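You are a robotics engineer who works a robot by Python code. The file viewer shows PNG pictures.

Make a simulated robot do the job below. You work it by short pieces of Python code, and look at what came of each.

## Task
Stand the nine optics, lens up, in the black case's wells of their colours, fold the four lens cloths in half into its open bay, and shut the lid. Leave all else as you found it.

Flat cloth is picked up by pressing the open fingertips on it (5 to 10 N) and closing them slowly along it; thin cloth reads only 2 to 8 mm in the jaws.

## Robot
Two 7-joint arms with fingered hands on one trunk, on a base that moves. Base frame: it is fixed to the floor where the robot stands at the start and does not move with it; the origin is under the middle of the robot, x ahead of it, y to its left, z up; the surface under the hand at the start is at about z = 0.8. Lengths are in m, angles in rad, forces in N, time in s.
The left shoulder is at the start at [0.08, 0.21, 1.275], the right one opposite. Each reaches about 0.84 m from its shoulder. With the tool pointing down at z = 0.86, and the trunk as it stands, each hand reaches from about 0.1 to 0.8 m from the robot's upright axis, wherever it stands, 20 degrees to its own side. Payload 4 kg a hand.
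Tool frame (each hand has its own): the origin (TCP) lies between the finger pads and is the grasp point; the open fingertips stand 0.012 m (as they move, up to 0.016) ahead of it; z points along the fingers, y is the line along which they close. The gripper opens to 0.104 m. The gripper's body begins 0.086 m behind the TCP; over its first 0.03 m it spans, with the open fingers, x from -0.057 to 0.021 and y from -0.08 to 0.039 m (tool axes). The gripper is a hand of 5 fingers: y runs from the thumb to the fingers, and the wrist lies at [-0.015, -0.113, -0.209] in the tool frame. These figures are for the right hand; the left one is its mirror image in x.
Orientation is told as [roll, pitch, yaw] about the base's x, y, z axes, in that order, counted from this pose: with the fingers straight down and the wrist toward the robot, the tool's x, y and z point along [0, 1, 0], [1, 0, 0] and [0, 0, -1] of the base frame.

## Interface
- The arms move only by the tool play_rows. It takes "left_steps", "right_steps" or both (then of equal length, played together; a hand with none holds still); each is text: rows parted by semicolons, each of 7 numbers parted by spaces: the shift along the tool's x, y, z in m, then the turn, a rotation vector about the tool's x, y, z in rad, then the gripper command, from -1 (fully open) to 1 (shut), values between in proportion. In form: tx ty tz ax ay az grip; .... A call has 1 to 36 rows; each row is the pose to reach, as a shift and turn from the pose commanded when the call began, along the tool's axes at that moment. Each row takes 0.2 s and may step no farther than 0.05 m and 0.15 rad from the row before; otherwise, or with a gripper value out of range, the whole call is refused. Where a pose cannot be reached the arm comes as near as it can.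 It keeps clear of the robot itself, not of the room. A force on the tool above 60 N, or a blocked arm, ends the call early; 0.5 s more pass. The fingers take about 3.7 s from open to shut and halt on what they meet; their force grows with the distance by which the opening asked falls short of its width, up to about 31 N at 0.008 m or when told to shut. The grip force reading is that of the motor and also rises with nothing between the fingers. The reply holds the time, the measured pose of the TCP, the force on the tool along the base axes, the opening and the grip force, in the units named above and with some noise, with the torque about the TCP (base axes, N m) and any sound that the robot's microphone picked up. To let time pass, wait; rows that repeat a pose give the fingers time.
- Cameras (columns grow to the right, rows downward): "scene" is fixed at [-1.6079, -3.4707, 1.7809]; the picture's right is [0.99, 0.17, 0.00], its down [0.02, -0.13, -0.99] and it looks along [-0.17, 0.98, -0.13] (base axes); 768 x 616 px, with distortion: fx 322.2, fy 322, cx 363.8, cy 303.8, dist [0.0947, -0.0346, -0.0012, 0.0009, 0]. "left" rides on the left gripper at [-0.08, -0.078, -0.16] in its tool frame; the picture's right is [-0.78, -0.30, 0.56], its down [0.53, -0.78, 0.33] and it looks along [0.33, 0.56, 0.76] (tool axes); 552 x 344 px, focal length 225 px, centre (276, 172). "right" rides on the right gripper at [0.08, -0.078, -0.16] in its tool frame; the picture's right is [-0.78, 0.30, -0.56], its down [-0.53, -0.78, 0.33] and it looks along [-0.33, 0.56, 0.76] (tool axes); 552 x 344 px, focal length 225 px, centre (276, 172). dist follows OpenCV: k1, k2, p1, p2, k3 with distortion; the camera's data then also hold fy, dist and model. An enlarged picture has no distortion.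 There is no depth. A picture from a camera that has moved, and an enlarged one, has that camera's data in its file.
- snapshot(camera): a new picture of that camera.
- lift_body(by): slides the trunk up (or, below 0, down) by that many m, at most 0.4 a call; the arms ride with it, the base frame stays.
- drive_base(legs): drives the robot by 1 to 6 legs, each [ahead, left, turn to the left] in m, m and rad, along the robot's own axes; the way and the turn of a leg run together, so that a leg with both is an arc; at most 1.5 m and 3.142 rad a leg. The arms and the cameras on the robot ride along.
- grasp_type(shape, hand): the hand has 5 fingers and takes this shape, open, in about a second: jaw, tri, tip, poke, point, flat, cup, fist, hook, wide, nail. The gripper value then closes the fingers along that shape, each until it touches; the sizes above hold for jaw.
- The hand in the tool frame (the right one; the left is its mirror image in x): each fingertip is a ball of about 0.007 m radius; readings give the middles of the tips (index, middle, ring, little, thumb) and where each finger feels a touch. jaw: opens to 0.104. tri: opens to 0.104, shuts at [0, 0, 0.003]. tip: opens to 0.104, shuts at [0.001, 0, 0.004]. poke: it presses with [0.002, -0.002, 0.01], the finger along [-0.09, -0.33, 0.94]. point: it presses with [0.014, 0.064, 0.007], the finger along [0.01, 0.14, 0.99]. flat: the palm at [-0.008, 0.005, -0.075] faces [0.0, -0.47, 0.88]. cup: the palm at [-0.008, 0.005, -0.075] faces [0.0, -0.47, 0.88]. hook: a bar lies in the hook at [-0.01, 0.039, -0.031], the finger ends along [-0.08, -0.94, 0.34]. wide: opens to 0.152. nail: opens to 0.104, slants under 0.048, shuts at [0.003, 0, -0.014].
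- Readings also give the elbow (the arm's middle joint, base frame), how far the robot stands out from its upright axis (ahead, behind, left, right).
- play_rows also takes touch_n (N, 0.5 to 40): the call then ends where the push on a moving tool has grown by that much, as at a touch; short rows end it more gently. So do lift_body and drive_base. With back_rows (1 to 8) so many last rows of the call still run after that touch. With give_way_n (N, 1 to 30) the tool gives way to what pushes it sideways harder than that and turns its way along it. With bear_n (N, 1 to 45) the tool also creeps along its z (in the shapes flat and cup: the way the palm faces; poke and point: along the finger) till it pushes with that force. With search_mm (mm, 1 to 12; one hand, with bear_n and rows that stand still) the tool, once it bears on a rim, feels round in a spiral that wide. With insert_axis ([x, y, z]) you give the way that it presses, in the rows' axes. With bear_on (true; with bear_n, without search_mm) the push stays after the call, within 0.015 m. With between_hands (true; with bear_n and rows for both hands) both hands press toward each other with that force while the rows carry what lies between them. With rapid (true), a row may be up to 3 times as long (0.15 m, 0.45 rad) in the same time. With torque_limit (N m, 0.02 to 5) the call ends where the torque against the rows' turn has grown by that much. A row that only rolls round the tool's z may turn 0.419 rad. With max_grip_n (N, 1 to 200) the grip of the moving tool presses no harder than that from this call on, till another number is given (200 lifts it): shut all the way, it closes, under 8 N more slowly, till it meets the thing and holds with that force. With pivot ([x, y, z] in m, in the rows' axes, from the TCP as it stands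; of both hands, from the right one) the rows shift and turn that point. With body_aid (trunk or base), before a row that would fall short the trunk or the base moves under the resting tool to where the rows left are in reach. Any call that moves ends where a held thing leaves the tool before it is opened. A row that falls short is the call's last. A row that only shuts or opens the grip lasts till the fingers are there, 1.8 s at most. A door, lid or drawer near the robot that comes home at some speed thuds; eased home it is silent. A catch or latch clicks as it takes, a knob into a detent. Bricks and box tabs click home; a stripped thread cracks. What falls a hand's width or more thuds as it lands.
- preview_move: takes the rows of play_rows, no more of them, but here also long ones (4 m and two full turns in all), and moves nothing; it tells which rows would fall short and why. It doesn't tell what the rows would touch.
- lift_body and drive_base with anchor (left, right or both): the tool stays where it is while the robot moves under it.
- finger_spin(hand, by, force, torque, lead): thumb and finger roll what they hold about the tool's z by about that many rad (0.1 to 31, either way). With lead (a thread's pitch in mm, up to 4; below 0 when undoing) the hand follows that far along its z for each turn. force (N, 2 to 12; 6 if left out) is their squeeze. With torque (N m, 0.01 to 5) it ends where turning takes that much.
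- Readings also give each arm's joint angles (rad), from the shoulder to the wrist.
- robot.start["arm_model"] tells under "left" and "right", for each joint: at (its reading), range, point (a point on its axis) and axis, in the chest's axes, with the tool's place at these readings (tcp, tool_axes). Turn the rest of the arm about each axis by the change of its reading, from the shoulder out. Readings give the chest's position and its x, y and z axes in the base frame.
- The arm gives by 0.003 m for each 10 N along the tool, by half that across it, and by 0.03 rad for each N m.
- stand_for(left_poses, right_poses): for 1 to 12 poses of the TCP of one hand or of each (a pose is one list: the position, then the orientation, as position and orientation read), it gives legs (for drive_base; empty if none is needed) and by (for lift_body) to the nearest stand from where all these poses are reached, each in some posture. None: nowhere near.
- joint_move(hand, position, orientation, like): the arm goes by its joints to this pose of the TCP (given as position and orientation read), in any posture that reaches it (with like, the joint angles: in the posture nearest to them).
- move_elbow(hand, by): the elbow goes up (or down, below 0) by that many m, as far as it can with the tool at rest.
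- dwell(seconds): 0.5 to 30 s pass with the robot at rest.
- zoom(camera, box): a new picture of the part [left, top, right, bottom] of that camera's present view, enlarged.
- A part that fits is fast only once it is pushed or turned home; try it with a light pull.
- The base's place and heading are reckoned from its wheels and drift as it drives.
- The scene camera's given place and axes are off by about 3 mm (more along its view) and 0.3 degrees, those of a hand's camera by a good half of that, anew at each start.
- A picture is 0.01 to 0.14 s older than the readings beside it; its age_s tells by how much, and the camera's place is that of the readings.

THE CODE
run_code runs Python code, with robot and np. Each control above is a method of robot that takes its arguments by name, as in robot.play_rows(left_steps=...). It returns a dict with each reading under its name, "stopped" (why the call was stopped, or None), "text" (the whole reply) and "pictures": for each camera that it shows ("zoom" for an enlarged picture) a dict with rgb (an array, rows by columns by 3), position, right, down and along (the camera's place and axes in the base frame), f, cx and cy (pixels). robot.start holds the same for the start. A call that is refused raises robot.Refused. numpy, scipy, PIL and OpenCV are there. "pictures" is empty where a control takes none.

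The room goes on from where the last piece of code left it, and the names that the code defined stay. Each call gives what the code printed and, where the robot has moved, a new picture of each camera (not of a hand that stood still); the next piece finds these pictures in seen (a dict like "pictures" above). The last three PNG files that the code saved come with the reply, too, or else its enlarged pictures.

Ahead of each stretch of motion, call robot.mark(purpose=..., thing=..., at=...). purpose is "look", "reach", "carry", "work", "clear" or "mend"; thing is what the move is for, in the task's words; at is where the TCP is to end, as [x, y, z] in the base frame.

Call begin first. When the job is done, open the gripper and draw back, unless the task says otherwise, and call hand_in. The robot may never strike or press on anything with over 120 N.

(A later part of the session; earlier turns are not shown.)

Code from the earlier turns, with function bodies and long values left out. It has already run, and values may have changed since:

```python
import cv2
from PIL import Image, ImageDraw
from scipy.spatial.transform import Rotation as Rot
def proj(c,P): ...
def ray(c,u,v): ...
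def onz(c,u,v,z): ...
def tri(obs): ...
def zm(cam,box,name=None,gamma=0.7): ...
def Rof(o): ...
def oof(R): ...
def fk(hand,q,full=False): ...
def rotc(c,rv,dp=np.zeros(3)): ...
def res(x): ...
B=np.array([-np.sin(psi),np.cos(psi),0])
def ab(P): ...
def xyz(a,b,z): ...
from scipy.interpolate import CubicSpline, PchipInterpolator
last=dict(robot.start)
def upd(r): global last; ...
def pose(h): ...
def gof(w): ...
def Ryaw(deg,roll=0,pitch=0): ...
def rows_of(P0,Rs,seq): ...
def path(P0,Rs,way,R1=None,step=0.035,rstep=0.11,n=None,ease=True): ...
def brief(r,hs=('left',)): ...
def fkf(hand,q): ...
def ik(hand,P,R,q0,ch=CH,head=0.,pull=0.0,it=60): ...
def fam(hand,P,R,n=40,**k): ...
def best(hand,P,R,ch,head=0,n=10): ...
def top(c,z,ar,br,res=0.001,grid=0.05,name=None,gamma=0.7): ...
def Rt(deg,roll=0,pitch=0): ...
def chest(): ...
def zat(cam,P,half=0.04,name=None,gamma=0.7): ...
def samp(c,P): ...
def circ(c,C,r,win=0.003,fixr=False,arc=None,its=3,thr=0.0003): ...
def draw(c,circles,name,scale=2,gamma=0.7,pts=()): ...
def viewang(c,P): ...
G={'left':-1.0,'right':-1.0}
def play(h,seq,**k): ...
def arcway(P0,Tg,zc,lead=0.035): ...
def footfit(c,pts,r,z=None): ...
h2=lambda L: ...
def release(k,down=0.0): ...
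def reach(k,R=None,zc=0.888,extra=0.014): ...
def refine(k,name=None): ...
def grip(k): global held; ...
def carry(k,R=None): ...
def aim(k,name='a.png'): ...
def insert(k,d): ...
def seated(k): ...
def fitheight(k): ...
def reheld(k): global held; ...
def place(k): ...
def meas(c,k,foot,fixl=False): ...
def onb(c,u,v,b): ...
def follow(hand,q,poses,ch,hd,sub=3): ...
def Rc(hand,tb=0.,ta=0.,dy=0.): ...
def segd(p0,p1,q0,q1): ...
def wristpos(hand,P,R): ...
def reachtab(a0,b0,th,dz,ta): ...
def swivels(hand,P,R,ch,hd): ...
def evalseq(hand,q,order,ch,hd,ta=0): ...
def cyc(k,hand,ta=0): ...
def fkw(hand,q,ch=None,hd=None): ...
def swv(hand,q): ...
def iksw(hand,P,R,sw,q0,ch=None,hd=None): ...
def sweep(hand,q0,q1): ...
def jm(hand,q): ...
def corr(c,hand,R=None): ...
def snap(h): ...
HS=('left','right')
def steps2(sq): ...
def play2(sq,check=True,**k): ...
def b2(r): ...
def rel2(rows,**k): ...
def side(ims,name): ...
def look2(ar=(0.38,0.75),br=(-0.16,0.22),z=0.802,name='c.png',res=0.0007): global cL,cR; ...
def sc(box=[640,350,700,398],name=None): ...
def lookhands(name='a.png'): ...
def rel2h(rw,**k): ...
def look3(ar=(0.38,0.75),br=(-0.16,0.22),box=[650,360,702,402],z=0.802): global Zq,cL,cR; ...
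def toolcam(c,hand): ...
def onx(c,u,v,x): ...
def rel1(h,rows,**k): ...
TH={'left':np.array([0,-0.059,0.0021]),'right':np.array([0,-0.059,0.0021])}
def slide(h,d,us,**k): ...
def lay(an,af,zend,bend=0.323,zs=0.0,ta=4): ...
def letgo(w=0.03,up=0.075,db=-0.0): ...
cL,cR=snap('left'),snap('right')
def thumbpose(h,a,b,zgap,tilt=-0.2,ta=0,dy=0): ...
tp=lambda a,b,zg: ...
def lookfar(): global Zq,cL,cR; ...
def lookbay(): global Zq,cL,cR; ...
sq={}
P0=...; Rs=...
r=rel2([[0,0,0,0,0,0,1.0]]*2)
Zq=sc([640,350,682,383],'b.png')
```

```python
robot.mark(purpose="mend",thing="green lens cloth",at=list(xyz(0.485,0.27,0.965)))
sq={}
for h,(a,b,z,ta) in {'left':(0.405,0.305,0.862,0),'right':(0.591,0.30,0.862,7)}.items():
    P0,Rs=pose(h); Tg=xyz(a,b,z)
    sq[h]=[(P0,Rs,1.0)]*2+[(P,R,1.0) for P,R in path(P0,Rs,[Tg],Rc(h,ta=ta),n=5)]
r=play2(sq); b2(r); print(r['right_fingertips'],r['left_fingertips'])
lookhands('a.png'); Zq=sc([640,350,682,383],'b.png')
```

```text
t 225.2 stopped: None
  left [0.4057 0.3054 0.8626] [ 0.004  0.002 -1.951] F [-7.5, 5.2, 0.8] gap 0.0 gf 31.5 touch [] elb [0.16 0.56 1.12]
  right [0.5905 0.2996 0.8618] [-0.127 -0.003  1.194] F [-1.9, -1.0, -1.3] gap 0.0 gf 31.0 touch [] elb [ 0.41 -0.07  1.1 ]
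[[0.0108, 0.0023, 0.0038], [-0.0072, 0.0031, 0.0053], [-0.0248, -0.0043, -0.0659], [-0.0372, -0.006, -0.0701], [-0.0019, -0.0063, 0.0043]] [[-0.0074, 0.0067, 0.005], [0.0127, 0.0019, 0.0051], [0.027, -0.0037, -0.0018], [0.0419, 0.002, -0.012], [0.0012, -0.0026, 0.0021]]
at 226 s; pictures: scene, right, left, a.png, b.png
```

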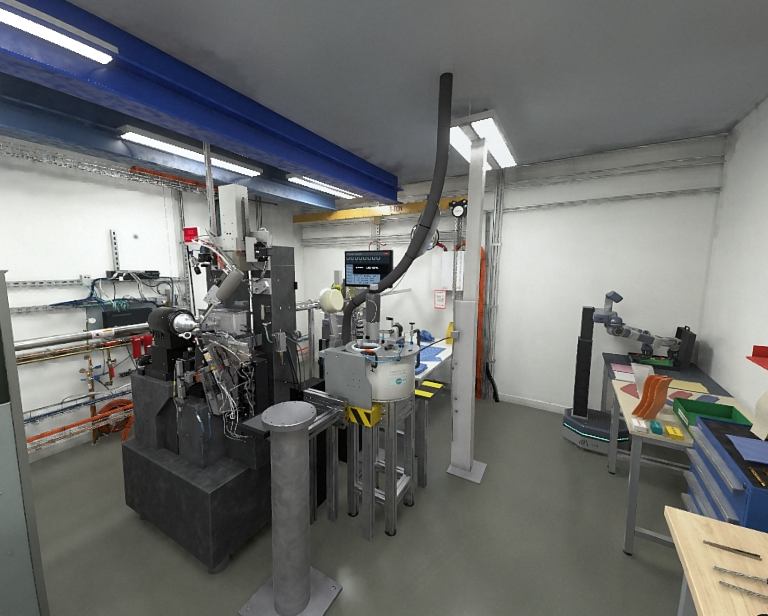

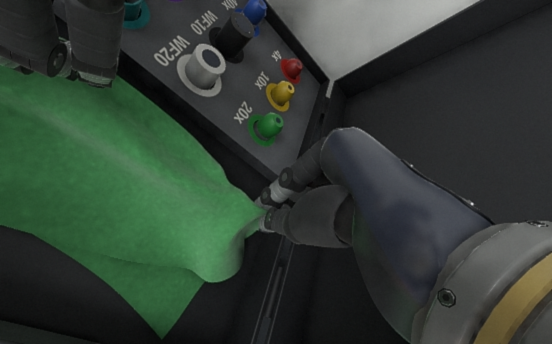

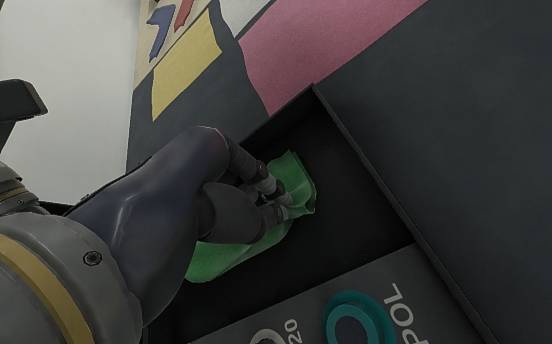

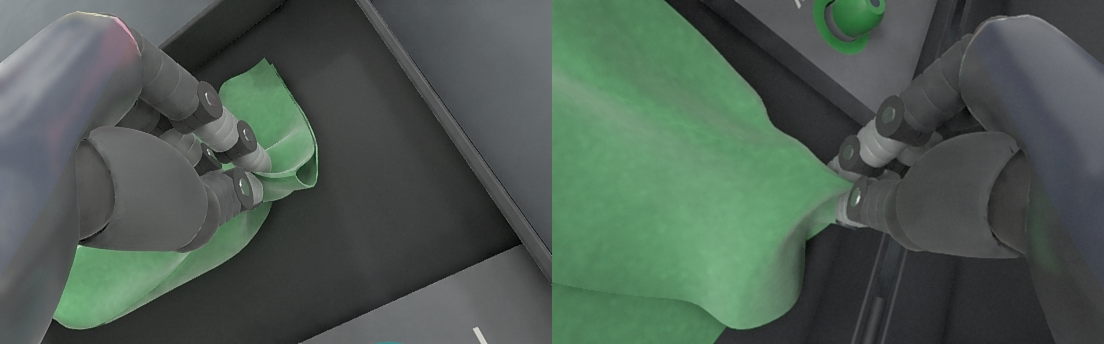

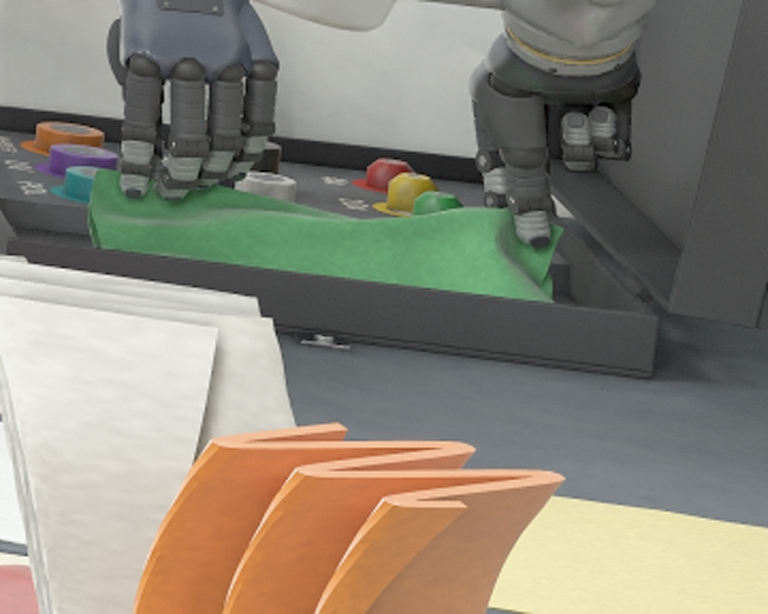

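```python
print(TH,G)
lookbay()
im=robot.snapshot(camera='scene')['pictures']['scene']
Zw=sc([600,320,720,416],'a.png')
```

```text
{'left': array([ 0.    , -0.059 ,  0.0021]), 'right': array([ 0.    , -0.059 ,  0.0021])} {'left': 1.0, 'right': 1.0}
at 231 s; pictures: b.png, c.png, a.png
```

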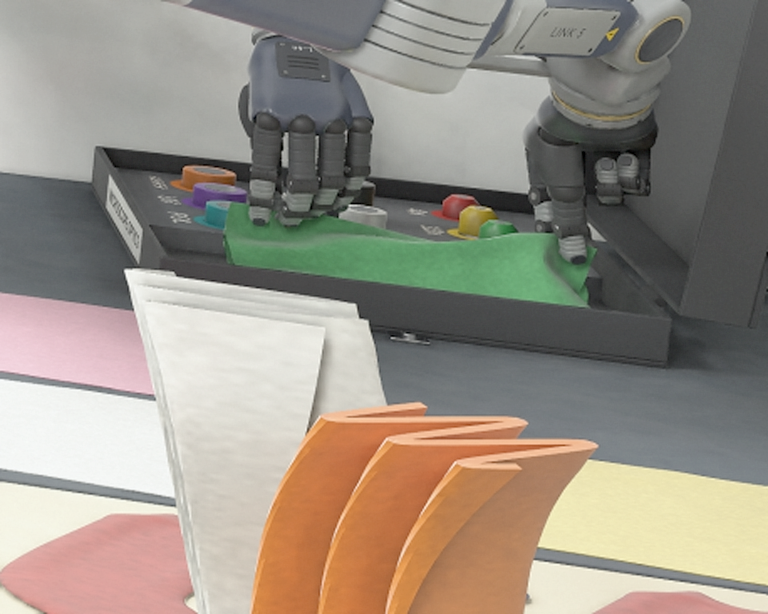

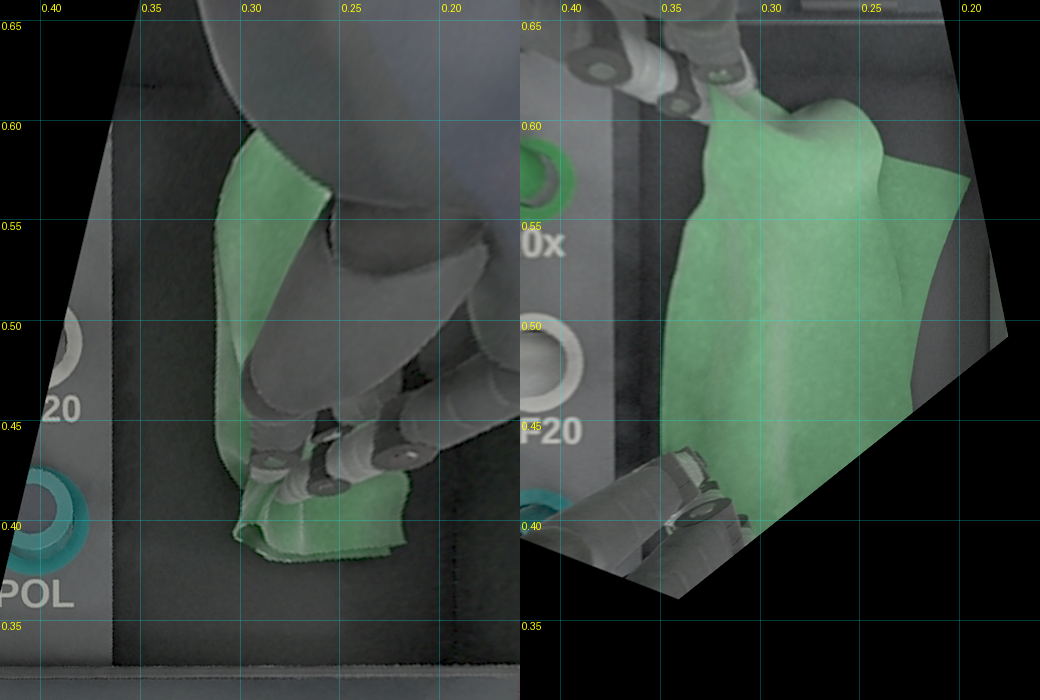

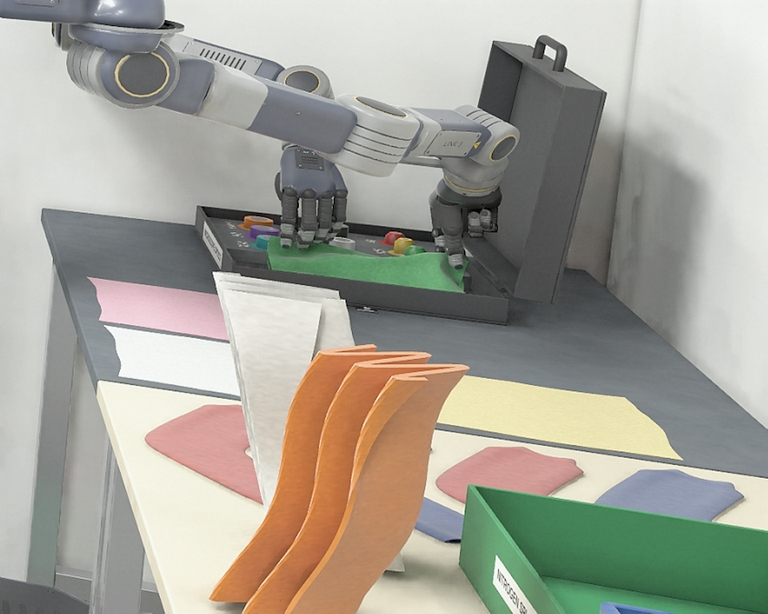

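```python
tg={'left':xyz(0.402,0.277,0.890),'right':xyz(0.581,0.245,0.893)}
sq={}
for h in HS:
    P0,Rs=pose(h)
    mid=P0+(tg[h]-P0)*0.35; mid[2]=P0[2]+0.75*(tg[h][2]-P0[2])
    sq[h]=[(P,R,1.0) for P,R in path(P0,Rs,[mid,tg[h]],Rs,n=6)]
print([round(float(np.linalg.norm(l[0]-r[0])),4) for l,r in zip(sq['left'],sq['right'])])
robot.mark(purpose='mend',thing='green lens cloth',at=tg['right'].tolist())
r=play2(sq); b2(r)
lookfar()
```

```text
[0.1846, 0.1839, 0.1832, 0.1825, 0.1821, 0.1819]
t 232.8 stopped: None
  left [0.4016 0.277  0.8901] [ 0.004  0.002 -1.951] F [-0.3, 1.4, 0.3] gap 0.0 gf 31.4 touch [] elb [0.17 0.57 1.13]
  right [0.5801 0.2453 0.8934] [-0.129 -0.004  1.194] F [0.4, 2.8, -1.7] gap 0.0 gf 31.0 touch [] elb [ 0.43 -0.14  1.11]
at 234 s; pictures: scene, right, left, a.png, b.png, c.png
```

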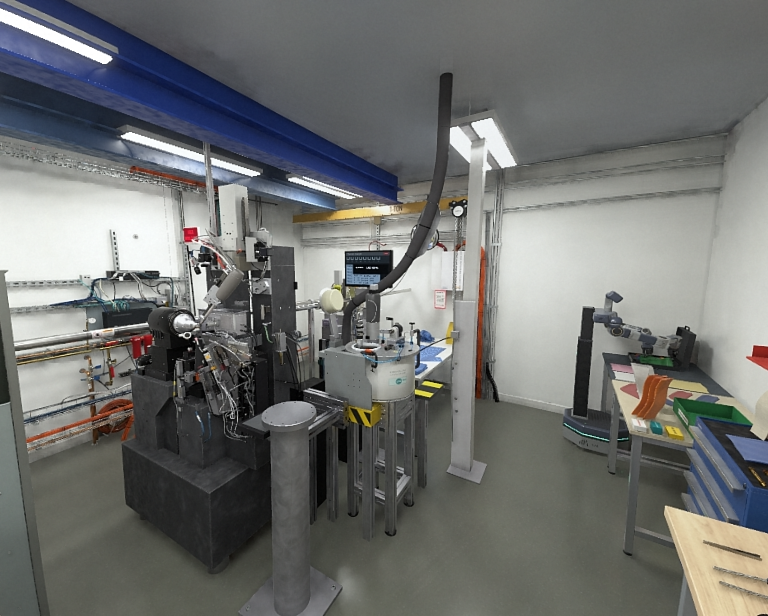

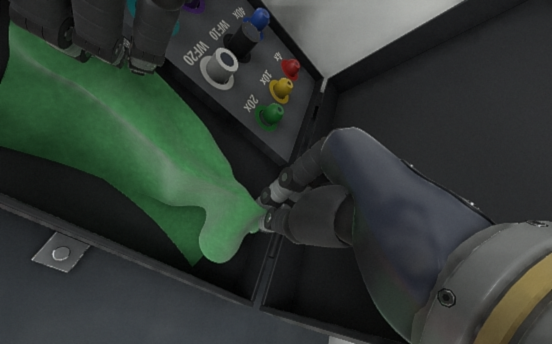

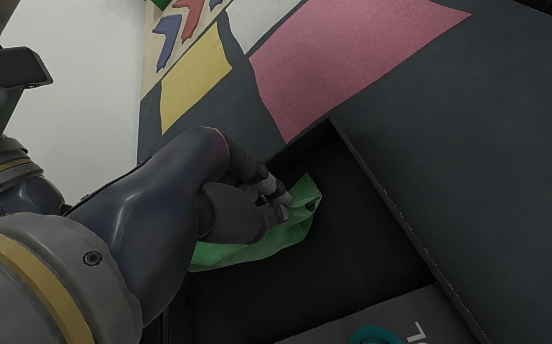

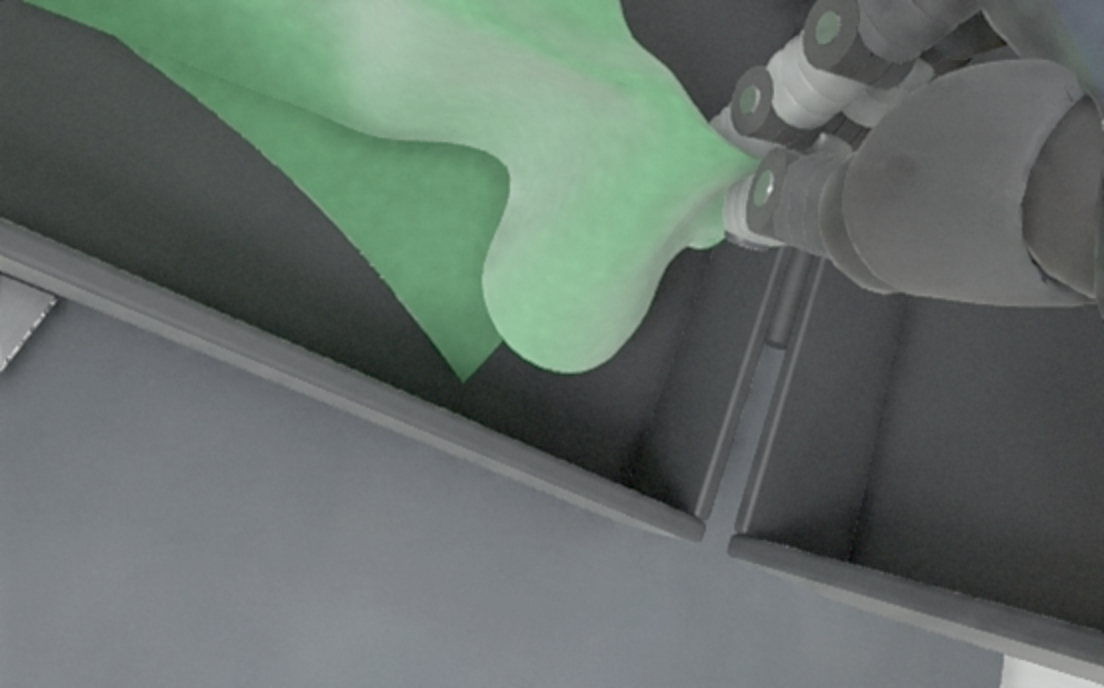

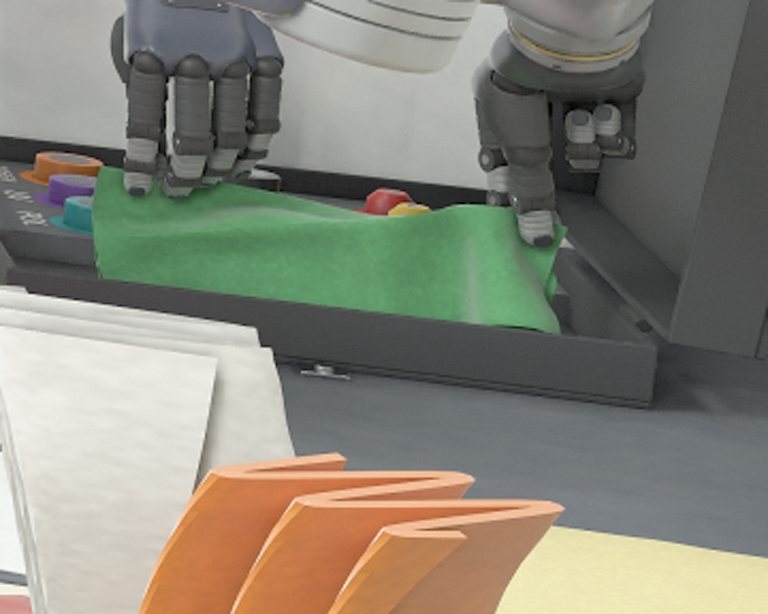

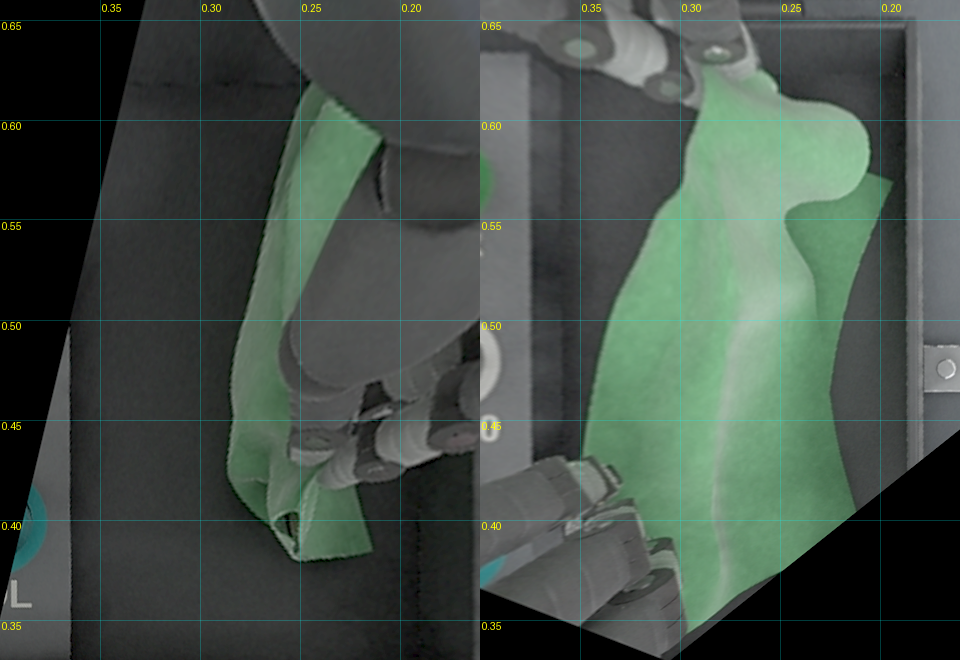

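```python
tg={'left':xyz(0.388,0.225,0.972),'right':xyz(0.575,0.222,0.972)}
sq={}
for h in HS:
    P0,Rs=pose(h)
    sq[h]=[(P,R,1.0) for P,R in path(P0,Rs,[tg[h]],Rs,n=6)]
print([round(float(np.linalg.norm(l[0]-r[0])),4) for l,r in zip(sq['left'],sq['right'])])
robot.mark(purpose='mend',thing='green lens cloth',at=tg['right'].tolist())
r=play2(sq); b2(r)
draw(zm('right',[40,100,350,344],),[],'a.png',gamma=0.55)
Zq=sc([638,345,680,378],'b.png'); draw(zm('left',[170,110,420,300],),[],'c.png',gamma=0.55)
```

```text
[0.1817, 0.1825, 0.1836, 0.1848, 0.1862, 0.187]
t 235.8 stopped: None
  left [0.388  0.225  0.9722] [-0.005 -0.002 -1.943] F [0.3, 0.4, -2.9] gap 0.0 gf 31.1 touch [] elb [0.2  0.56 1.18]
  right [0.5752 0.2222 0.9717] [-0.129 -0.004  1.192] F [-0.1, 1.3, -1.1] gap 0.0 gf 30.6 touch [] elb [ 0.43 -0.16  1.15]
at 237 s; pictures: scene, right, left, a.png, b.png, c.png
```

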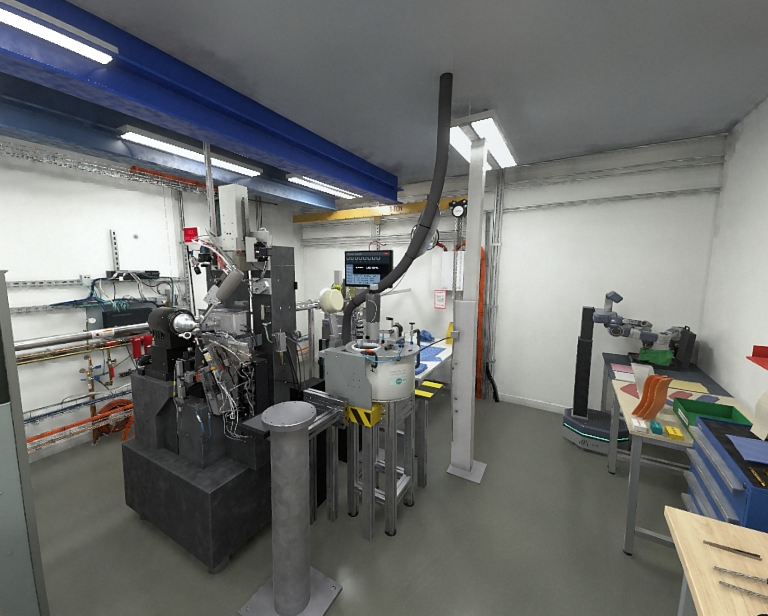

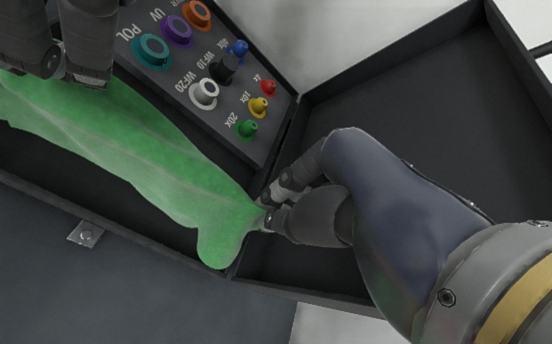

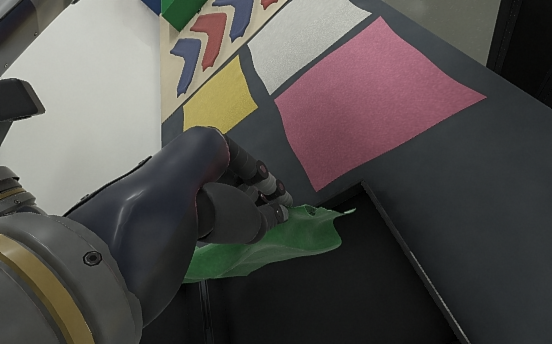

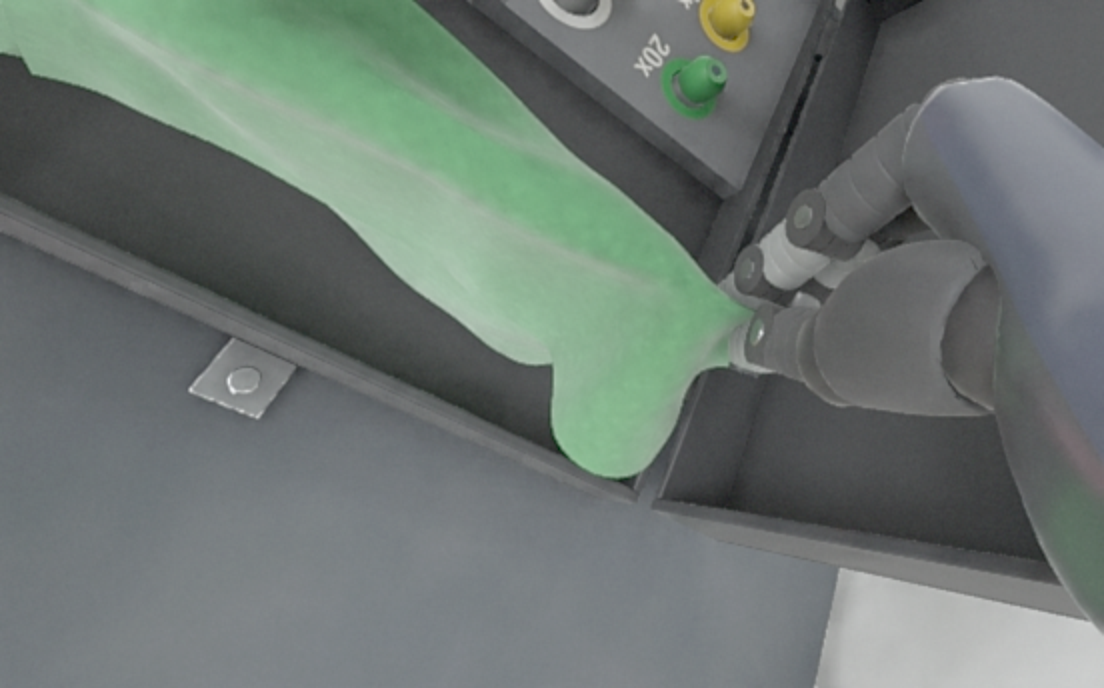

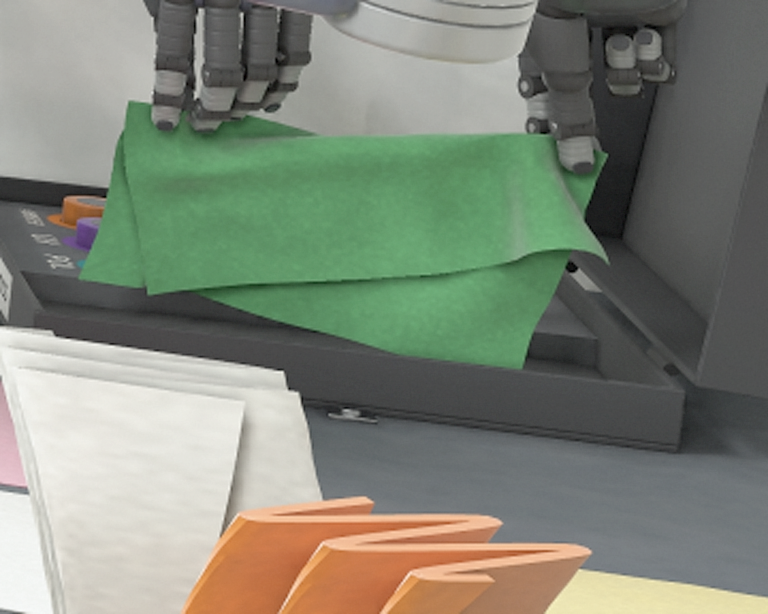

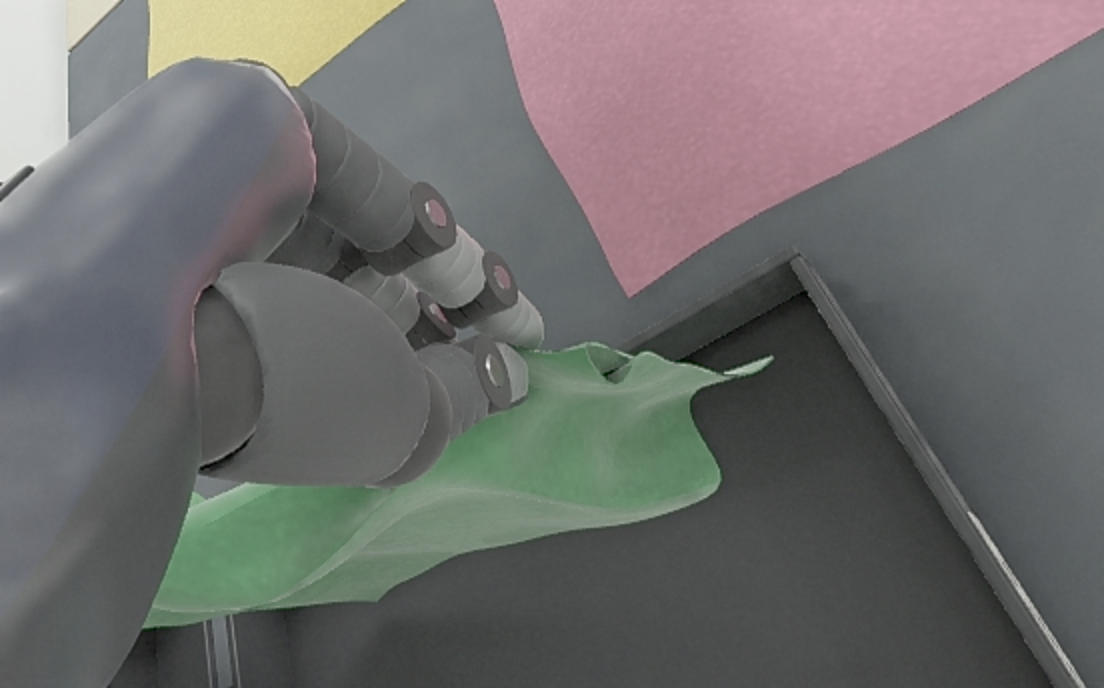

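```python
for nm,(u,v) in dict(topnear=(148,294),botnear=(82,278),topfar=(609,265),botfar=(523,372),foldnear=(129,101),foldfar=(607,153),topmid=(400,277),botmid=(300,327)).items():
    print(nm,[np.round(onb(Zq,u,v,b),3) for b in (0.19,0.22,0.25)])
print(last['left_fingertips'],last['right_fingertips'])
```

```text
topnear [array([0.382, 0.19 , 0.86 ]), array([0.387, 0.22 , 0.853]), array([0.391, 0.25 , 0.846])]
botnear [array([0.349, 0.19 , 0.865]), array([0.354, 0.22 , 0.858]), array([0.358, 0.25 , 0.851])]
topfar [array([0.597, 0.19 , 0.912]), array([0.603, 0.22 , 0.905]), array([0.61 , 0.25 , 0.899])]
botfar [array([0.564, 0.19 , 0.839]), array([0.57 , 0.22 , 0.832]), array([0.576, 0.25 , 0.825])]
foldnear [array([0.363, 0.19 , 0.982]), array([0.368, 0.22 , 0.976]), array([0.372, 0.25 , 0.97 ])]
foldfar [array([0.591, 0.19 , 0.981]), array([0.597, 0.22 , 0.975]), array([0.603, 0.25 , 0.969])]
topmid [array([0.502, 0.19 , 0.889]), array([0.507, 0.22 , 0.883]), array([0.513, 0.25 , 0.876])]
botmid [array([0.457, 0.19 , 0.85 ]), array([0.462, 0.22 , 0.843]), array([0.467, 0.25 , 0.837])]
[[-0.0074, 0.0067, 0.005], [0.0127, 0.0019, 0.0051], [0.0271, -0.0058, -0.002], [0.0419, 0.002, -0.012], [0.0012, -0.0026, 0.0021]] [[0.0108, 0.0023, 0.0038], [-0.008, 0.0039, 0.005], [-0.0248, -0.0043, -0.0659], [-0.0372, -0.006, -0.0701], [-0.0019, -0.0063, 0.0043]]
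at 237 s; pictures: none, as the robot has not moved
```

```python
ways={'left':[xyz(0.400,0.208,0.945),xyz(0.401,0.243,0.912),xyz(0.395,0.275,0.888)],
      'right':[xyz(0.585,0.240,0.943),xyz(0.585,0.272,0.910),xyz(0.575,0.238,0.888)]}
def timed(P0,way,ns):
    "smooth path, the way points reached at given row numbers"
    f=PchipInterpolator(np.r_[0,ns],np.array([P0]+list(way))); return [f(i) for i in range(1,ns[-1]+1)]
sq={h:[(P,pose(h)[1],1.0) for P in timed(pose(h)[0],ways[h],[4,8,13])] for h in HS}
print([round(float(np.linalg.norm(l[0]-r[0])),4) for l,r in zip(sq['left'],sq['right'])])
robot.mark(purpose='mend',thing='green lens cloth',at=ways['right'][-1].tolist())
r=play2(sq); b2(r)
lookfar()
```

```text
[0.1867, 0.1868, 0.1872, 0.1878, 0.188, 0.1876, 0.1868, 0.1863, 0.1855, 0.1841, 0.1827, 0.1822, 0.1838]
t 239.7 stopped: None
  left [0.3956 0.2747 0.8879] [-0.003 -0.003 -1.943] F [-1.5, -0.9, -1.7] gap 0.0 gf 31.0 touch [] elb [0.17 0.57 1.13]
  right [0.5748 0.237  0.888 ] [-0.129 -0.004  1.194] F [-0.9, 0.8, -0.5] gap 0.0 gf 31.2 touch [] elb [ 0.43 -0.15  1.11]
at 240 s; pictures: scene, right, left, a.png, b.png, c.png
```

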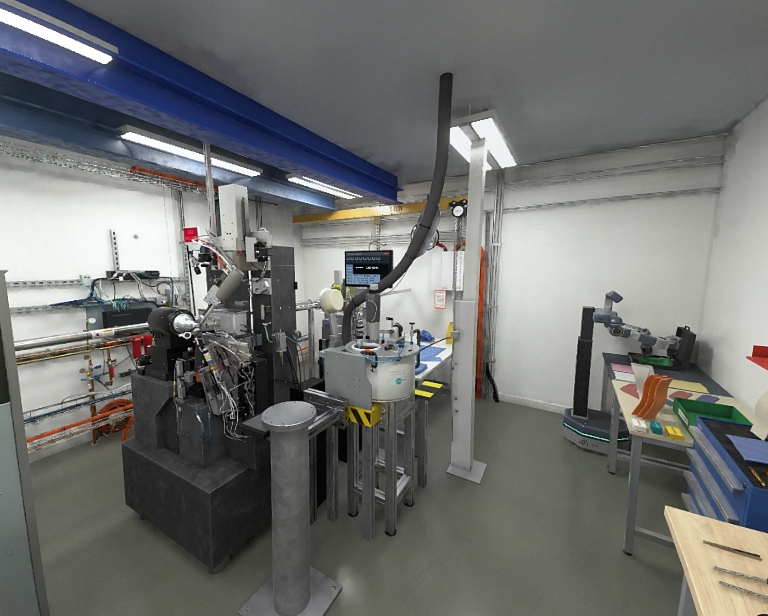

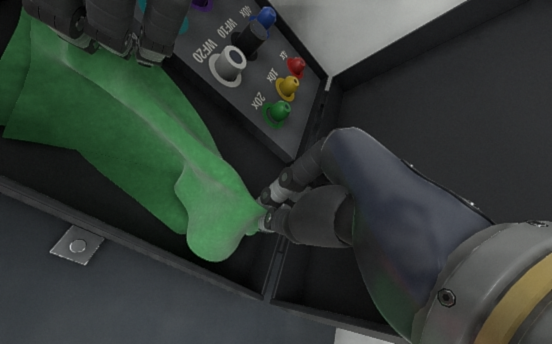

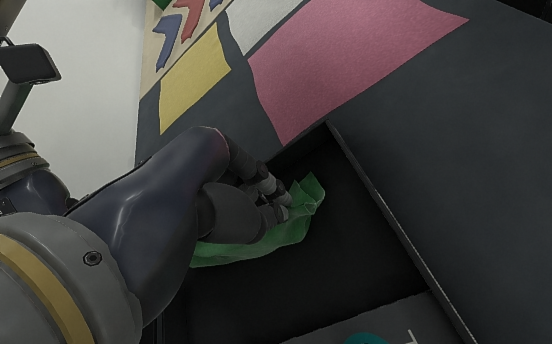

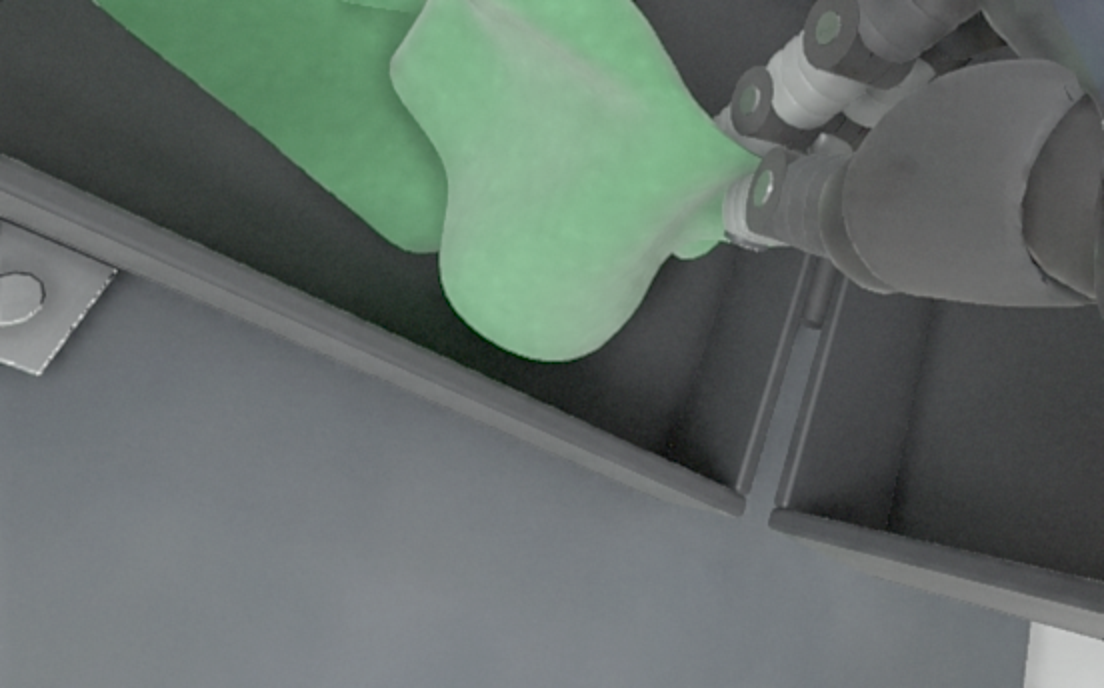

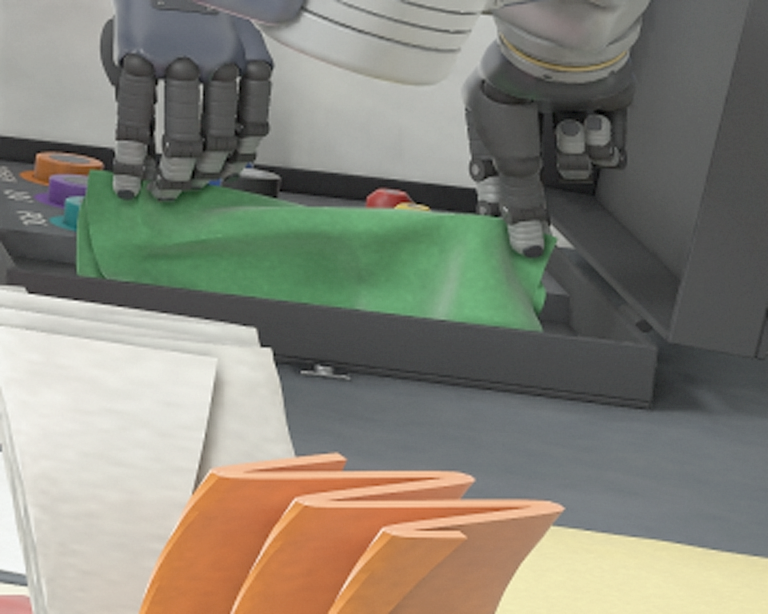

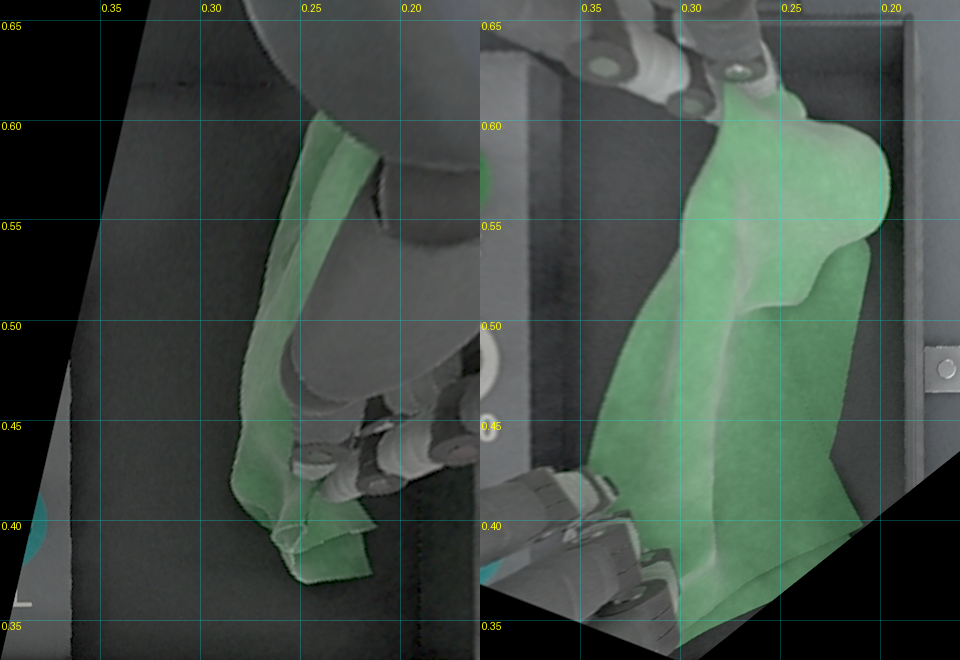

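```python
def enh(c,name,lo=None,hi=None):
    g=c['rgb'][...,1].astype('f4'); m=(c['rgb'][...,1].astype(int)-c['rgb'][...,0].astype(int)>12)
    g=cv2.GaussianBlur(g,(0,0),1.2)
    hp=g-cv2.GaussianBlur(g,(0,0),14)
    o=np.clip(0.9*g+5*hp+20,0,255).astype('u1'); Image.fromarray(o).save(name)
c=zm('right',[0,40,290,280],'a.png',gamma=0.6); enh(c,'b.png')
c2=zm('left',[240,150,360,260],'c.png',gamma=0.5)
```

```text
at 240 s; pictures: a.png, b.png, c.png
```

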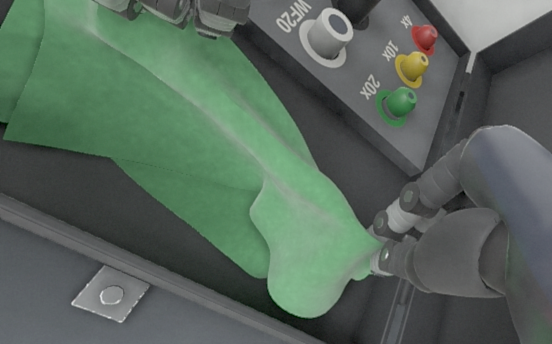

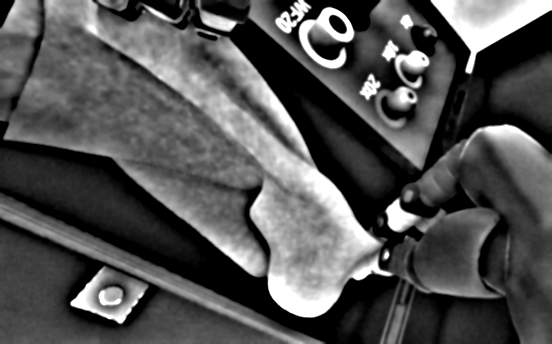

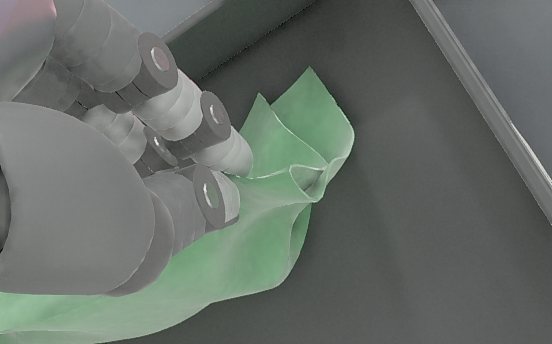

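```python
ways={'left':[xyz(0.398,0.245,0.945),xyz(0.399,0.203,0.985)],
      'right':[xyz(0.581,0.225,0.955),xyz(0.584,0.198,1.000)]}
sq={h:[(P,pose(h)[1],1.0) for P in timed(pose(h)[0],ways[h],[3,7])] for h in HS}
print([round(float(np.linalg.norm(l[0]-r[0])),4) for l,r in zip(sq['left'],sq['right'])])
robot.mark(purpose='mend',thing='green lens cloth',at=ways['right'][-1].tolist())
r=play2(sq); b2(r)
cZ=zm('right',[0,80,340,292],'a.png',gamma=0.6)
Zq=sc([638,343,680,376],'b.png'); cZ2=zm('left',[170,130,400,300],'c.png',gamma=0.55)
```

```text
[0.1833, 0.1837, 0.1844, 0.1851, 0.1855, 0.1856, 0.1857]
t 241.8 stopped: None
  left [0.3991 0.2023 0.9853] [-0.005 -0.002 -1.943] F [-0.4, -0.2, -2.3] gap 0.0 gf 30.7 touch [] elb [0.23 0.56 1.19]
  right [0.5849 0.1985 1.0004] [-0.129 -0.005  1.192] F [-0.7, 1.3, -1.1] gap 0.0 gf 31.1 touch [] elb [ 0.43 -0.18  1.16]
at 243 s; pictures: scene, right, left, a.png, b.png, c.png
```

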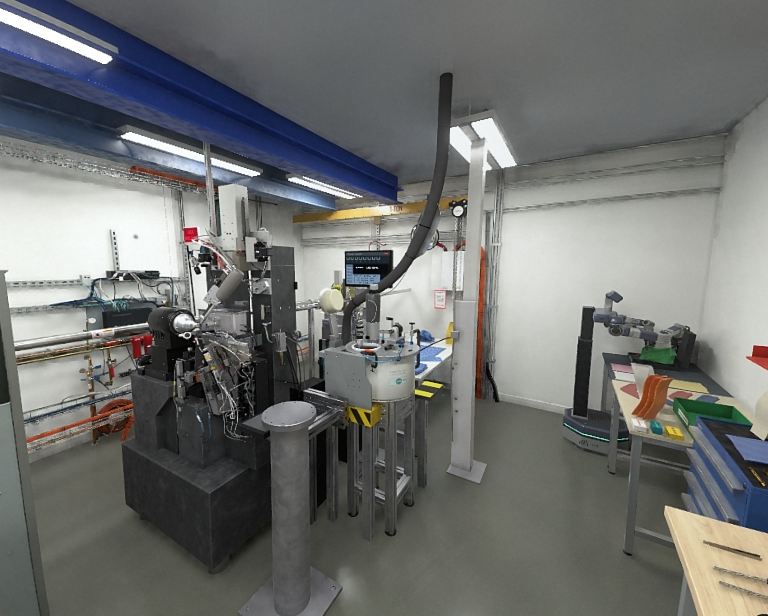

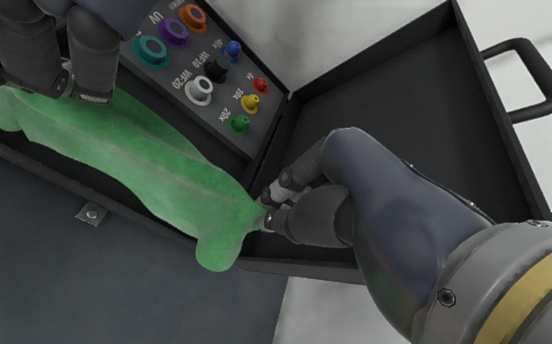

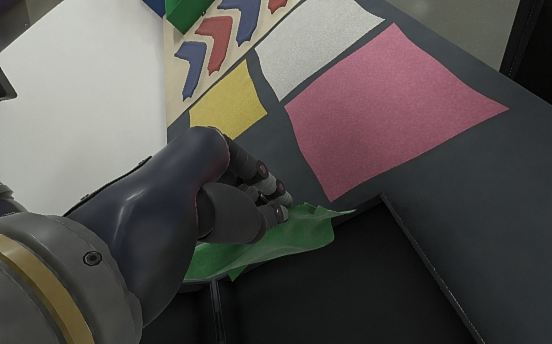

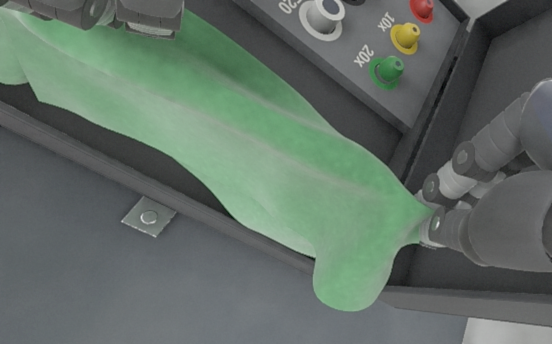

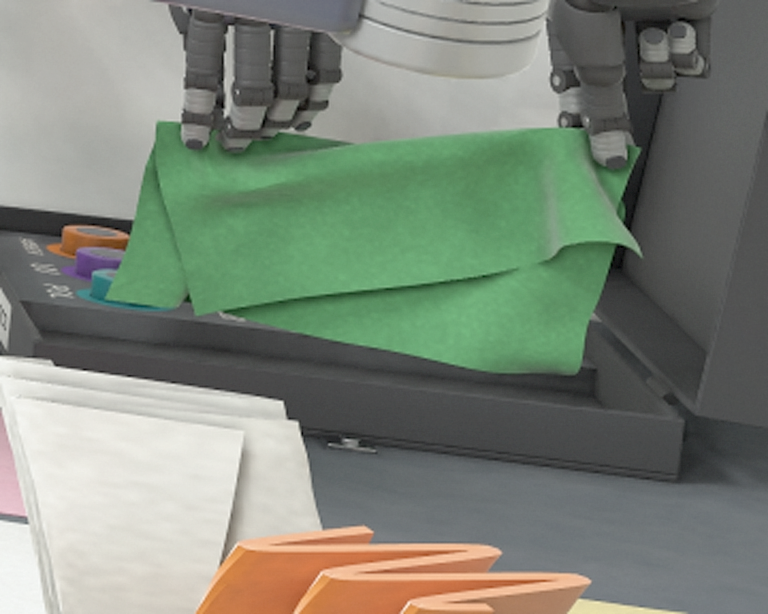

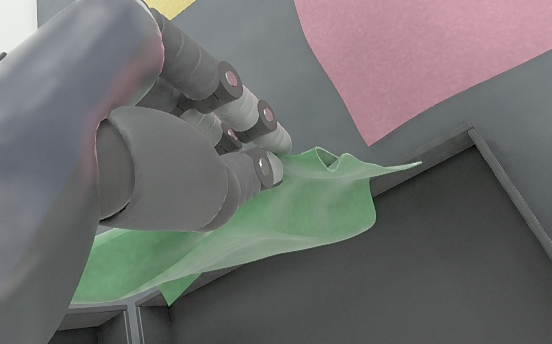

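```python
cZl=corr(cZ2,'left'); cZr=corr(cZ,'right')
print(cZ2['rgb'].shape,Zq['rgb'].shape)
for nm,obs in dict(botfar=[(cZl,168,306),(Zq,579,373)],botnear=[(cZl,422,161),(Zq,110,300)],topnear=[(cZr,38,101),(Zq,196,316)],foldnear=[(cZl,325,152),(Zq,157,122)]).items():
    P,e=tri(obs); print(nm,np.round(ab(P),3),np.round(e,4))
for nm,(u,v) in dict(topfar=(642,259),foldfar=(641,148),topmid=(400,287),botmid=(360,347),bot34=(490,372)).items():
    print(nm,[np.round(onb(Zq,u,v,b),3) for b in (0.16,0.18,0.20,0.22)])
```

```text
(344, 552, 3) (614, 768, 3)
botfar [0.587 0.2   0.855] [0.005 0.005]
botnear [0.36  0.198 0.87 ] [0.0041 0.0041]
topnear [0.403 0.186 0.87 ] [0.0025 0.0025]
foldnear [0.376 0.212 0.983] [0.0047 0.0047]
topfar [array([0.604, 0.16 , 0.942]), array([0.609, 0.18 , 0.938]), array([0.613, 0.2  , 0.934]), array([0.617, 0.22 , 0.93 ])]
foldfar [array([0.598, 0.16 , 1.01 ]), array([0.602, 0.18 , 1.006]), array([0.606, 0.2  , 1.002]), array([0.611, 0.22 , 0.998])]
topmid [array([0.496, 0.16 , 0.908]), array([0.499, 0.18 , 0.904]), array([0.503, 0.2  , 0.9  ]), array([0.507, 0.22 , 0.895])]
botmid [array([0.48 , 0.16 , 0.868]), array([0.484, 0.18 , 0.863]), array([0.487, 0.2  , 0.859]), array([0.491, 0.22 , 0.854])]
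bot34 [array([0.542, 0.16 , 0.862]), array([0.546, 0.18 , 0.857]), array([0.549, 0.2  , 0.853]), array([0.553, 0.22 , 0.848])]
at 243 s; pictures: none, as the robot has not moved
```

```python
ways={'left':[xyz(0.401,0.198,0.957),xyz(0.403,0.226,0.935),xyz(0.398,0.215,0.927)],
      'right':[xyz(0.587,0.197,0.965),xyz(0.587,0.252,0.925),xyz(0.578,0.195,0.888)]}
sq={h:[(P,pose(h)[1],1.0) for P in timed(pose(h)[0],ways[h],[2,6,11])] for h in HS}
print([round(float(np.linalg.norm(l[0]-r[0])),4) for l,r in zip(sq['left'],sq['right'])])
robot.mark(purpose='mend',thing='green lens cloth',at=ways['right'][-1].tolist())
r=play2(sq); b2(r)
cZ=zm('right',[0,80,340,292],'a.png',gamma=0.6)
Zq=sc([638,347,680,380],'b.png'); cL,cR=snap('left'),snap('right')
side([top(c,0.812,(0.33,0.66),(0.14,0.38),res=0.0005,gamma=0.55) for c in(cL,cR)],'c.png')
```

```text
[0.1859, 0.1862, 0.1863, 0.1859, 0.1858, 0.1861, 0.186, 0.1851, 0.1841, 0.1838, 0.1853]
t 245.5 stopped: None
  left [0.3983 0.2159 0.9267] [-0.005 -0.002 -1.943] F [-0.3, 1.9, -1.3] gap 0.0 gf 30.7 touch [] elb [0.22 0.56 1.16]
  right [0.5771 0.1945 0.8887] [-0.129 -0.005  1.194] F [-0.9, 0.6, -0.6] gap 0.0 gf 30.9 touch [] elb [ 0.42 -0.19  1.1 ]
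at 246 s; pictures: scene, right, left, a.png, b.png, c.png
```

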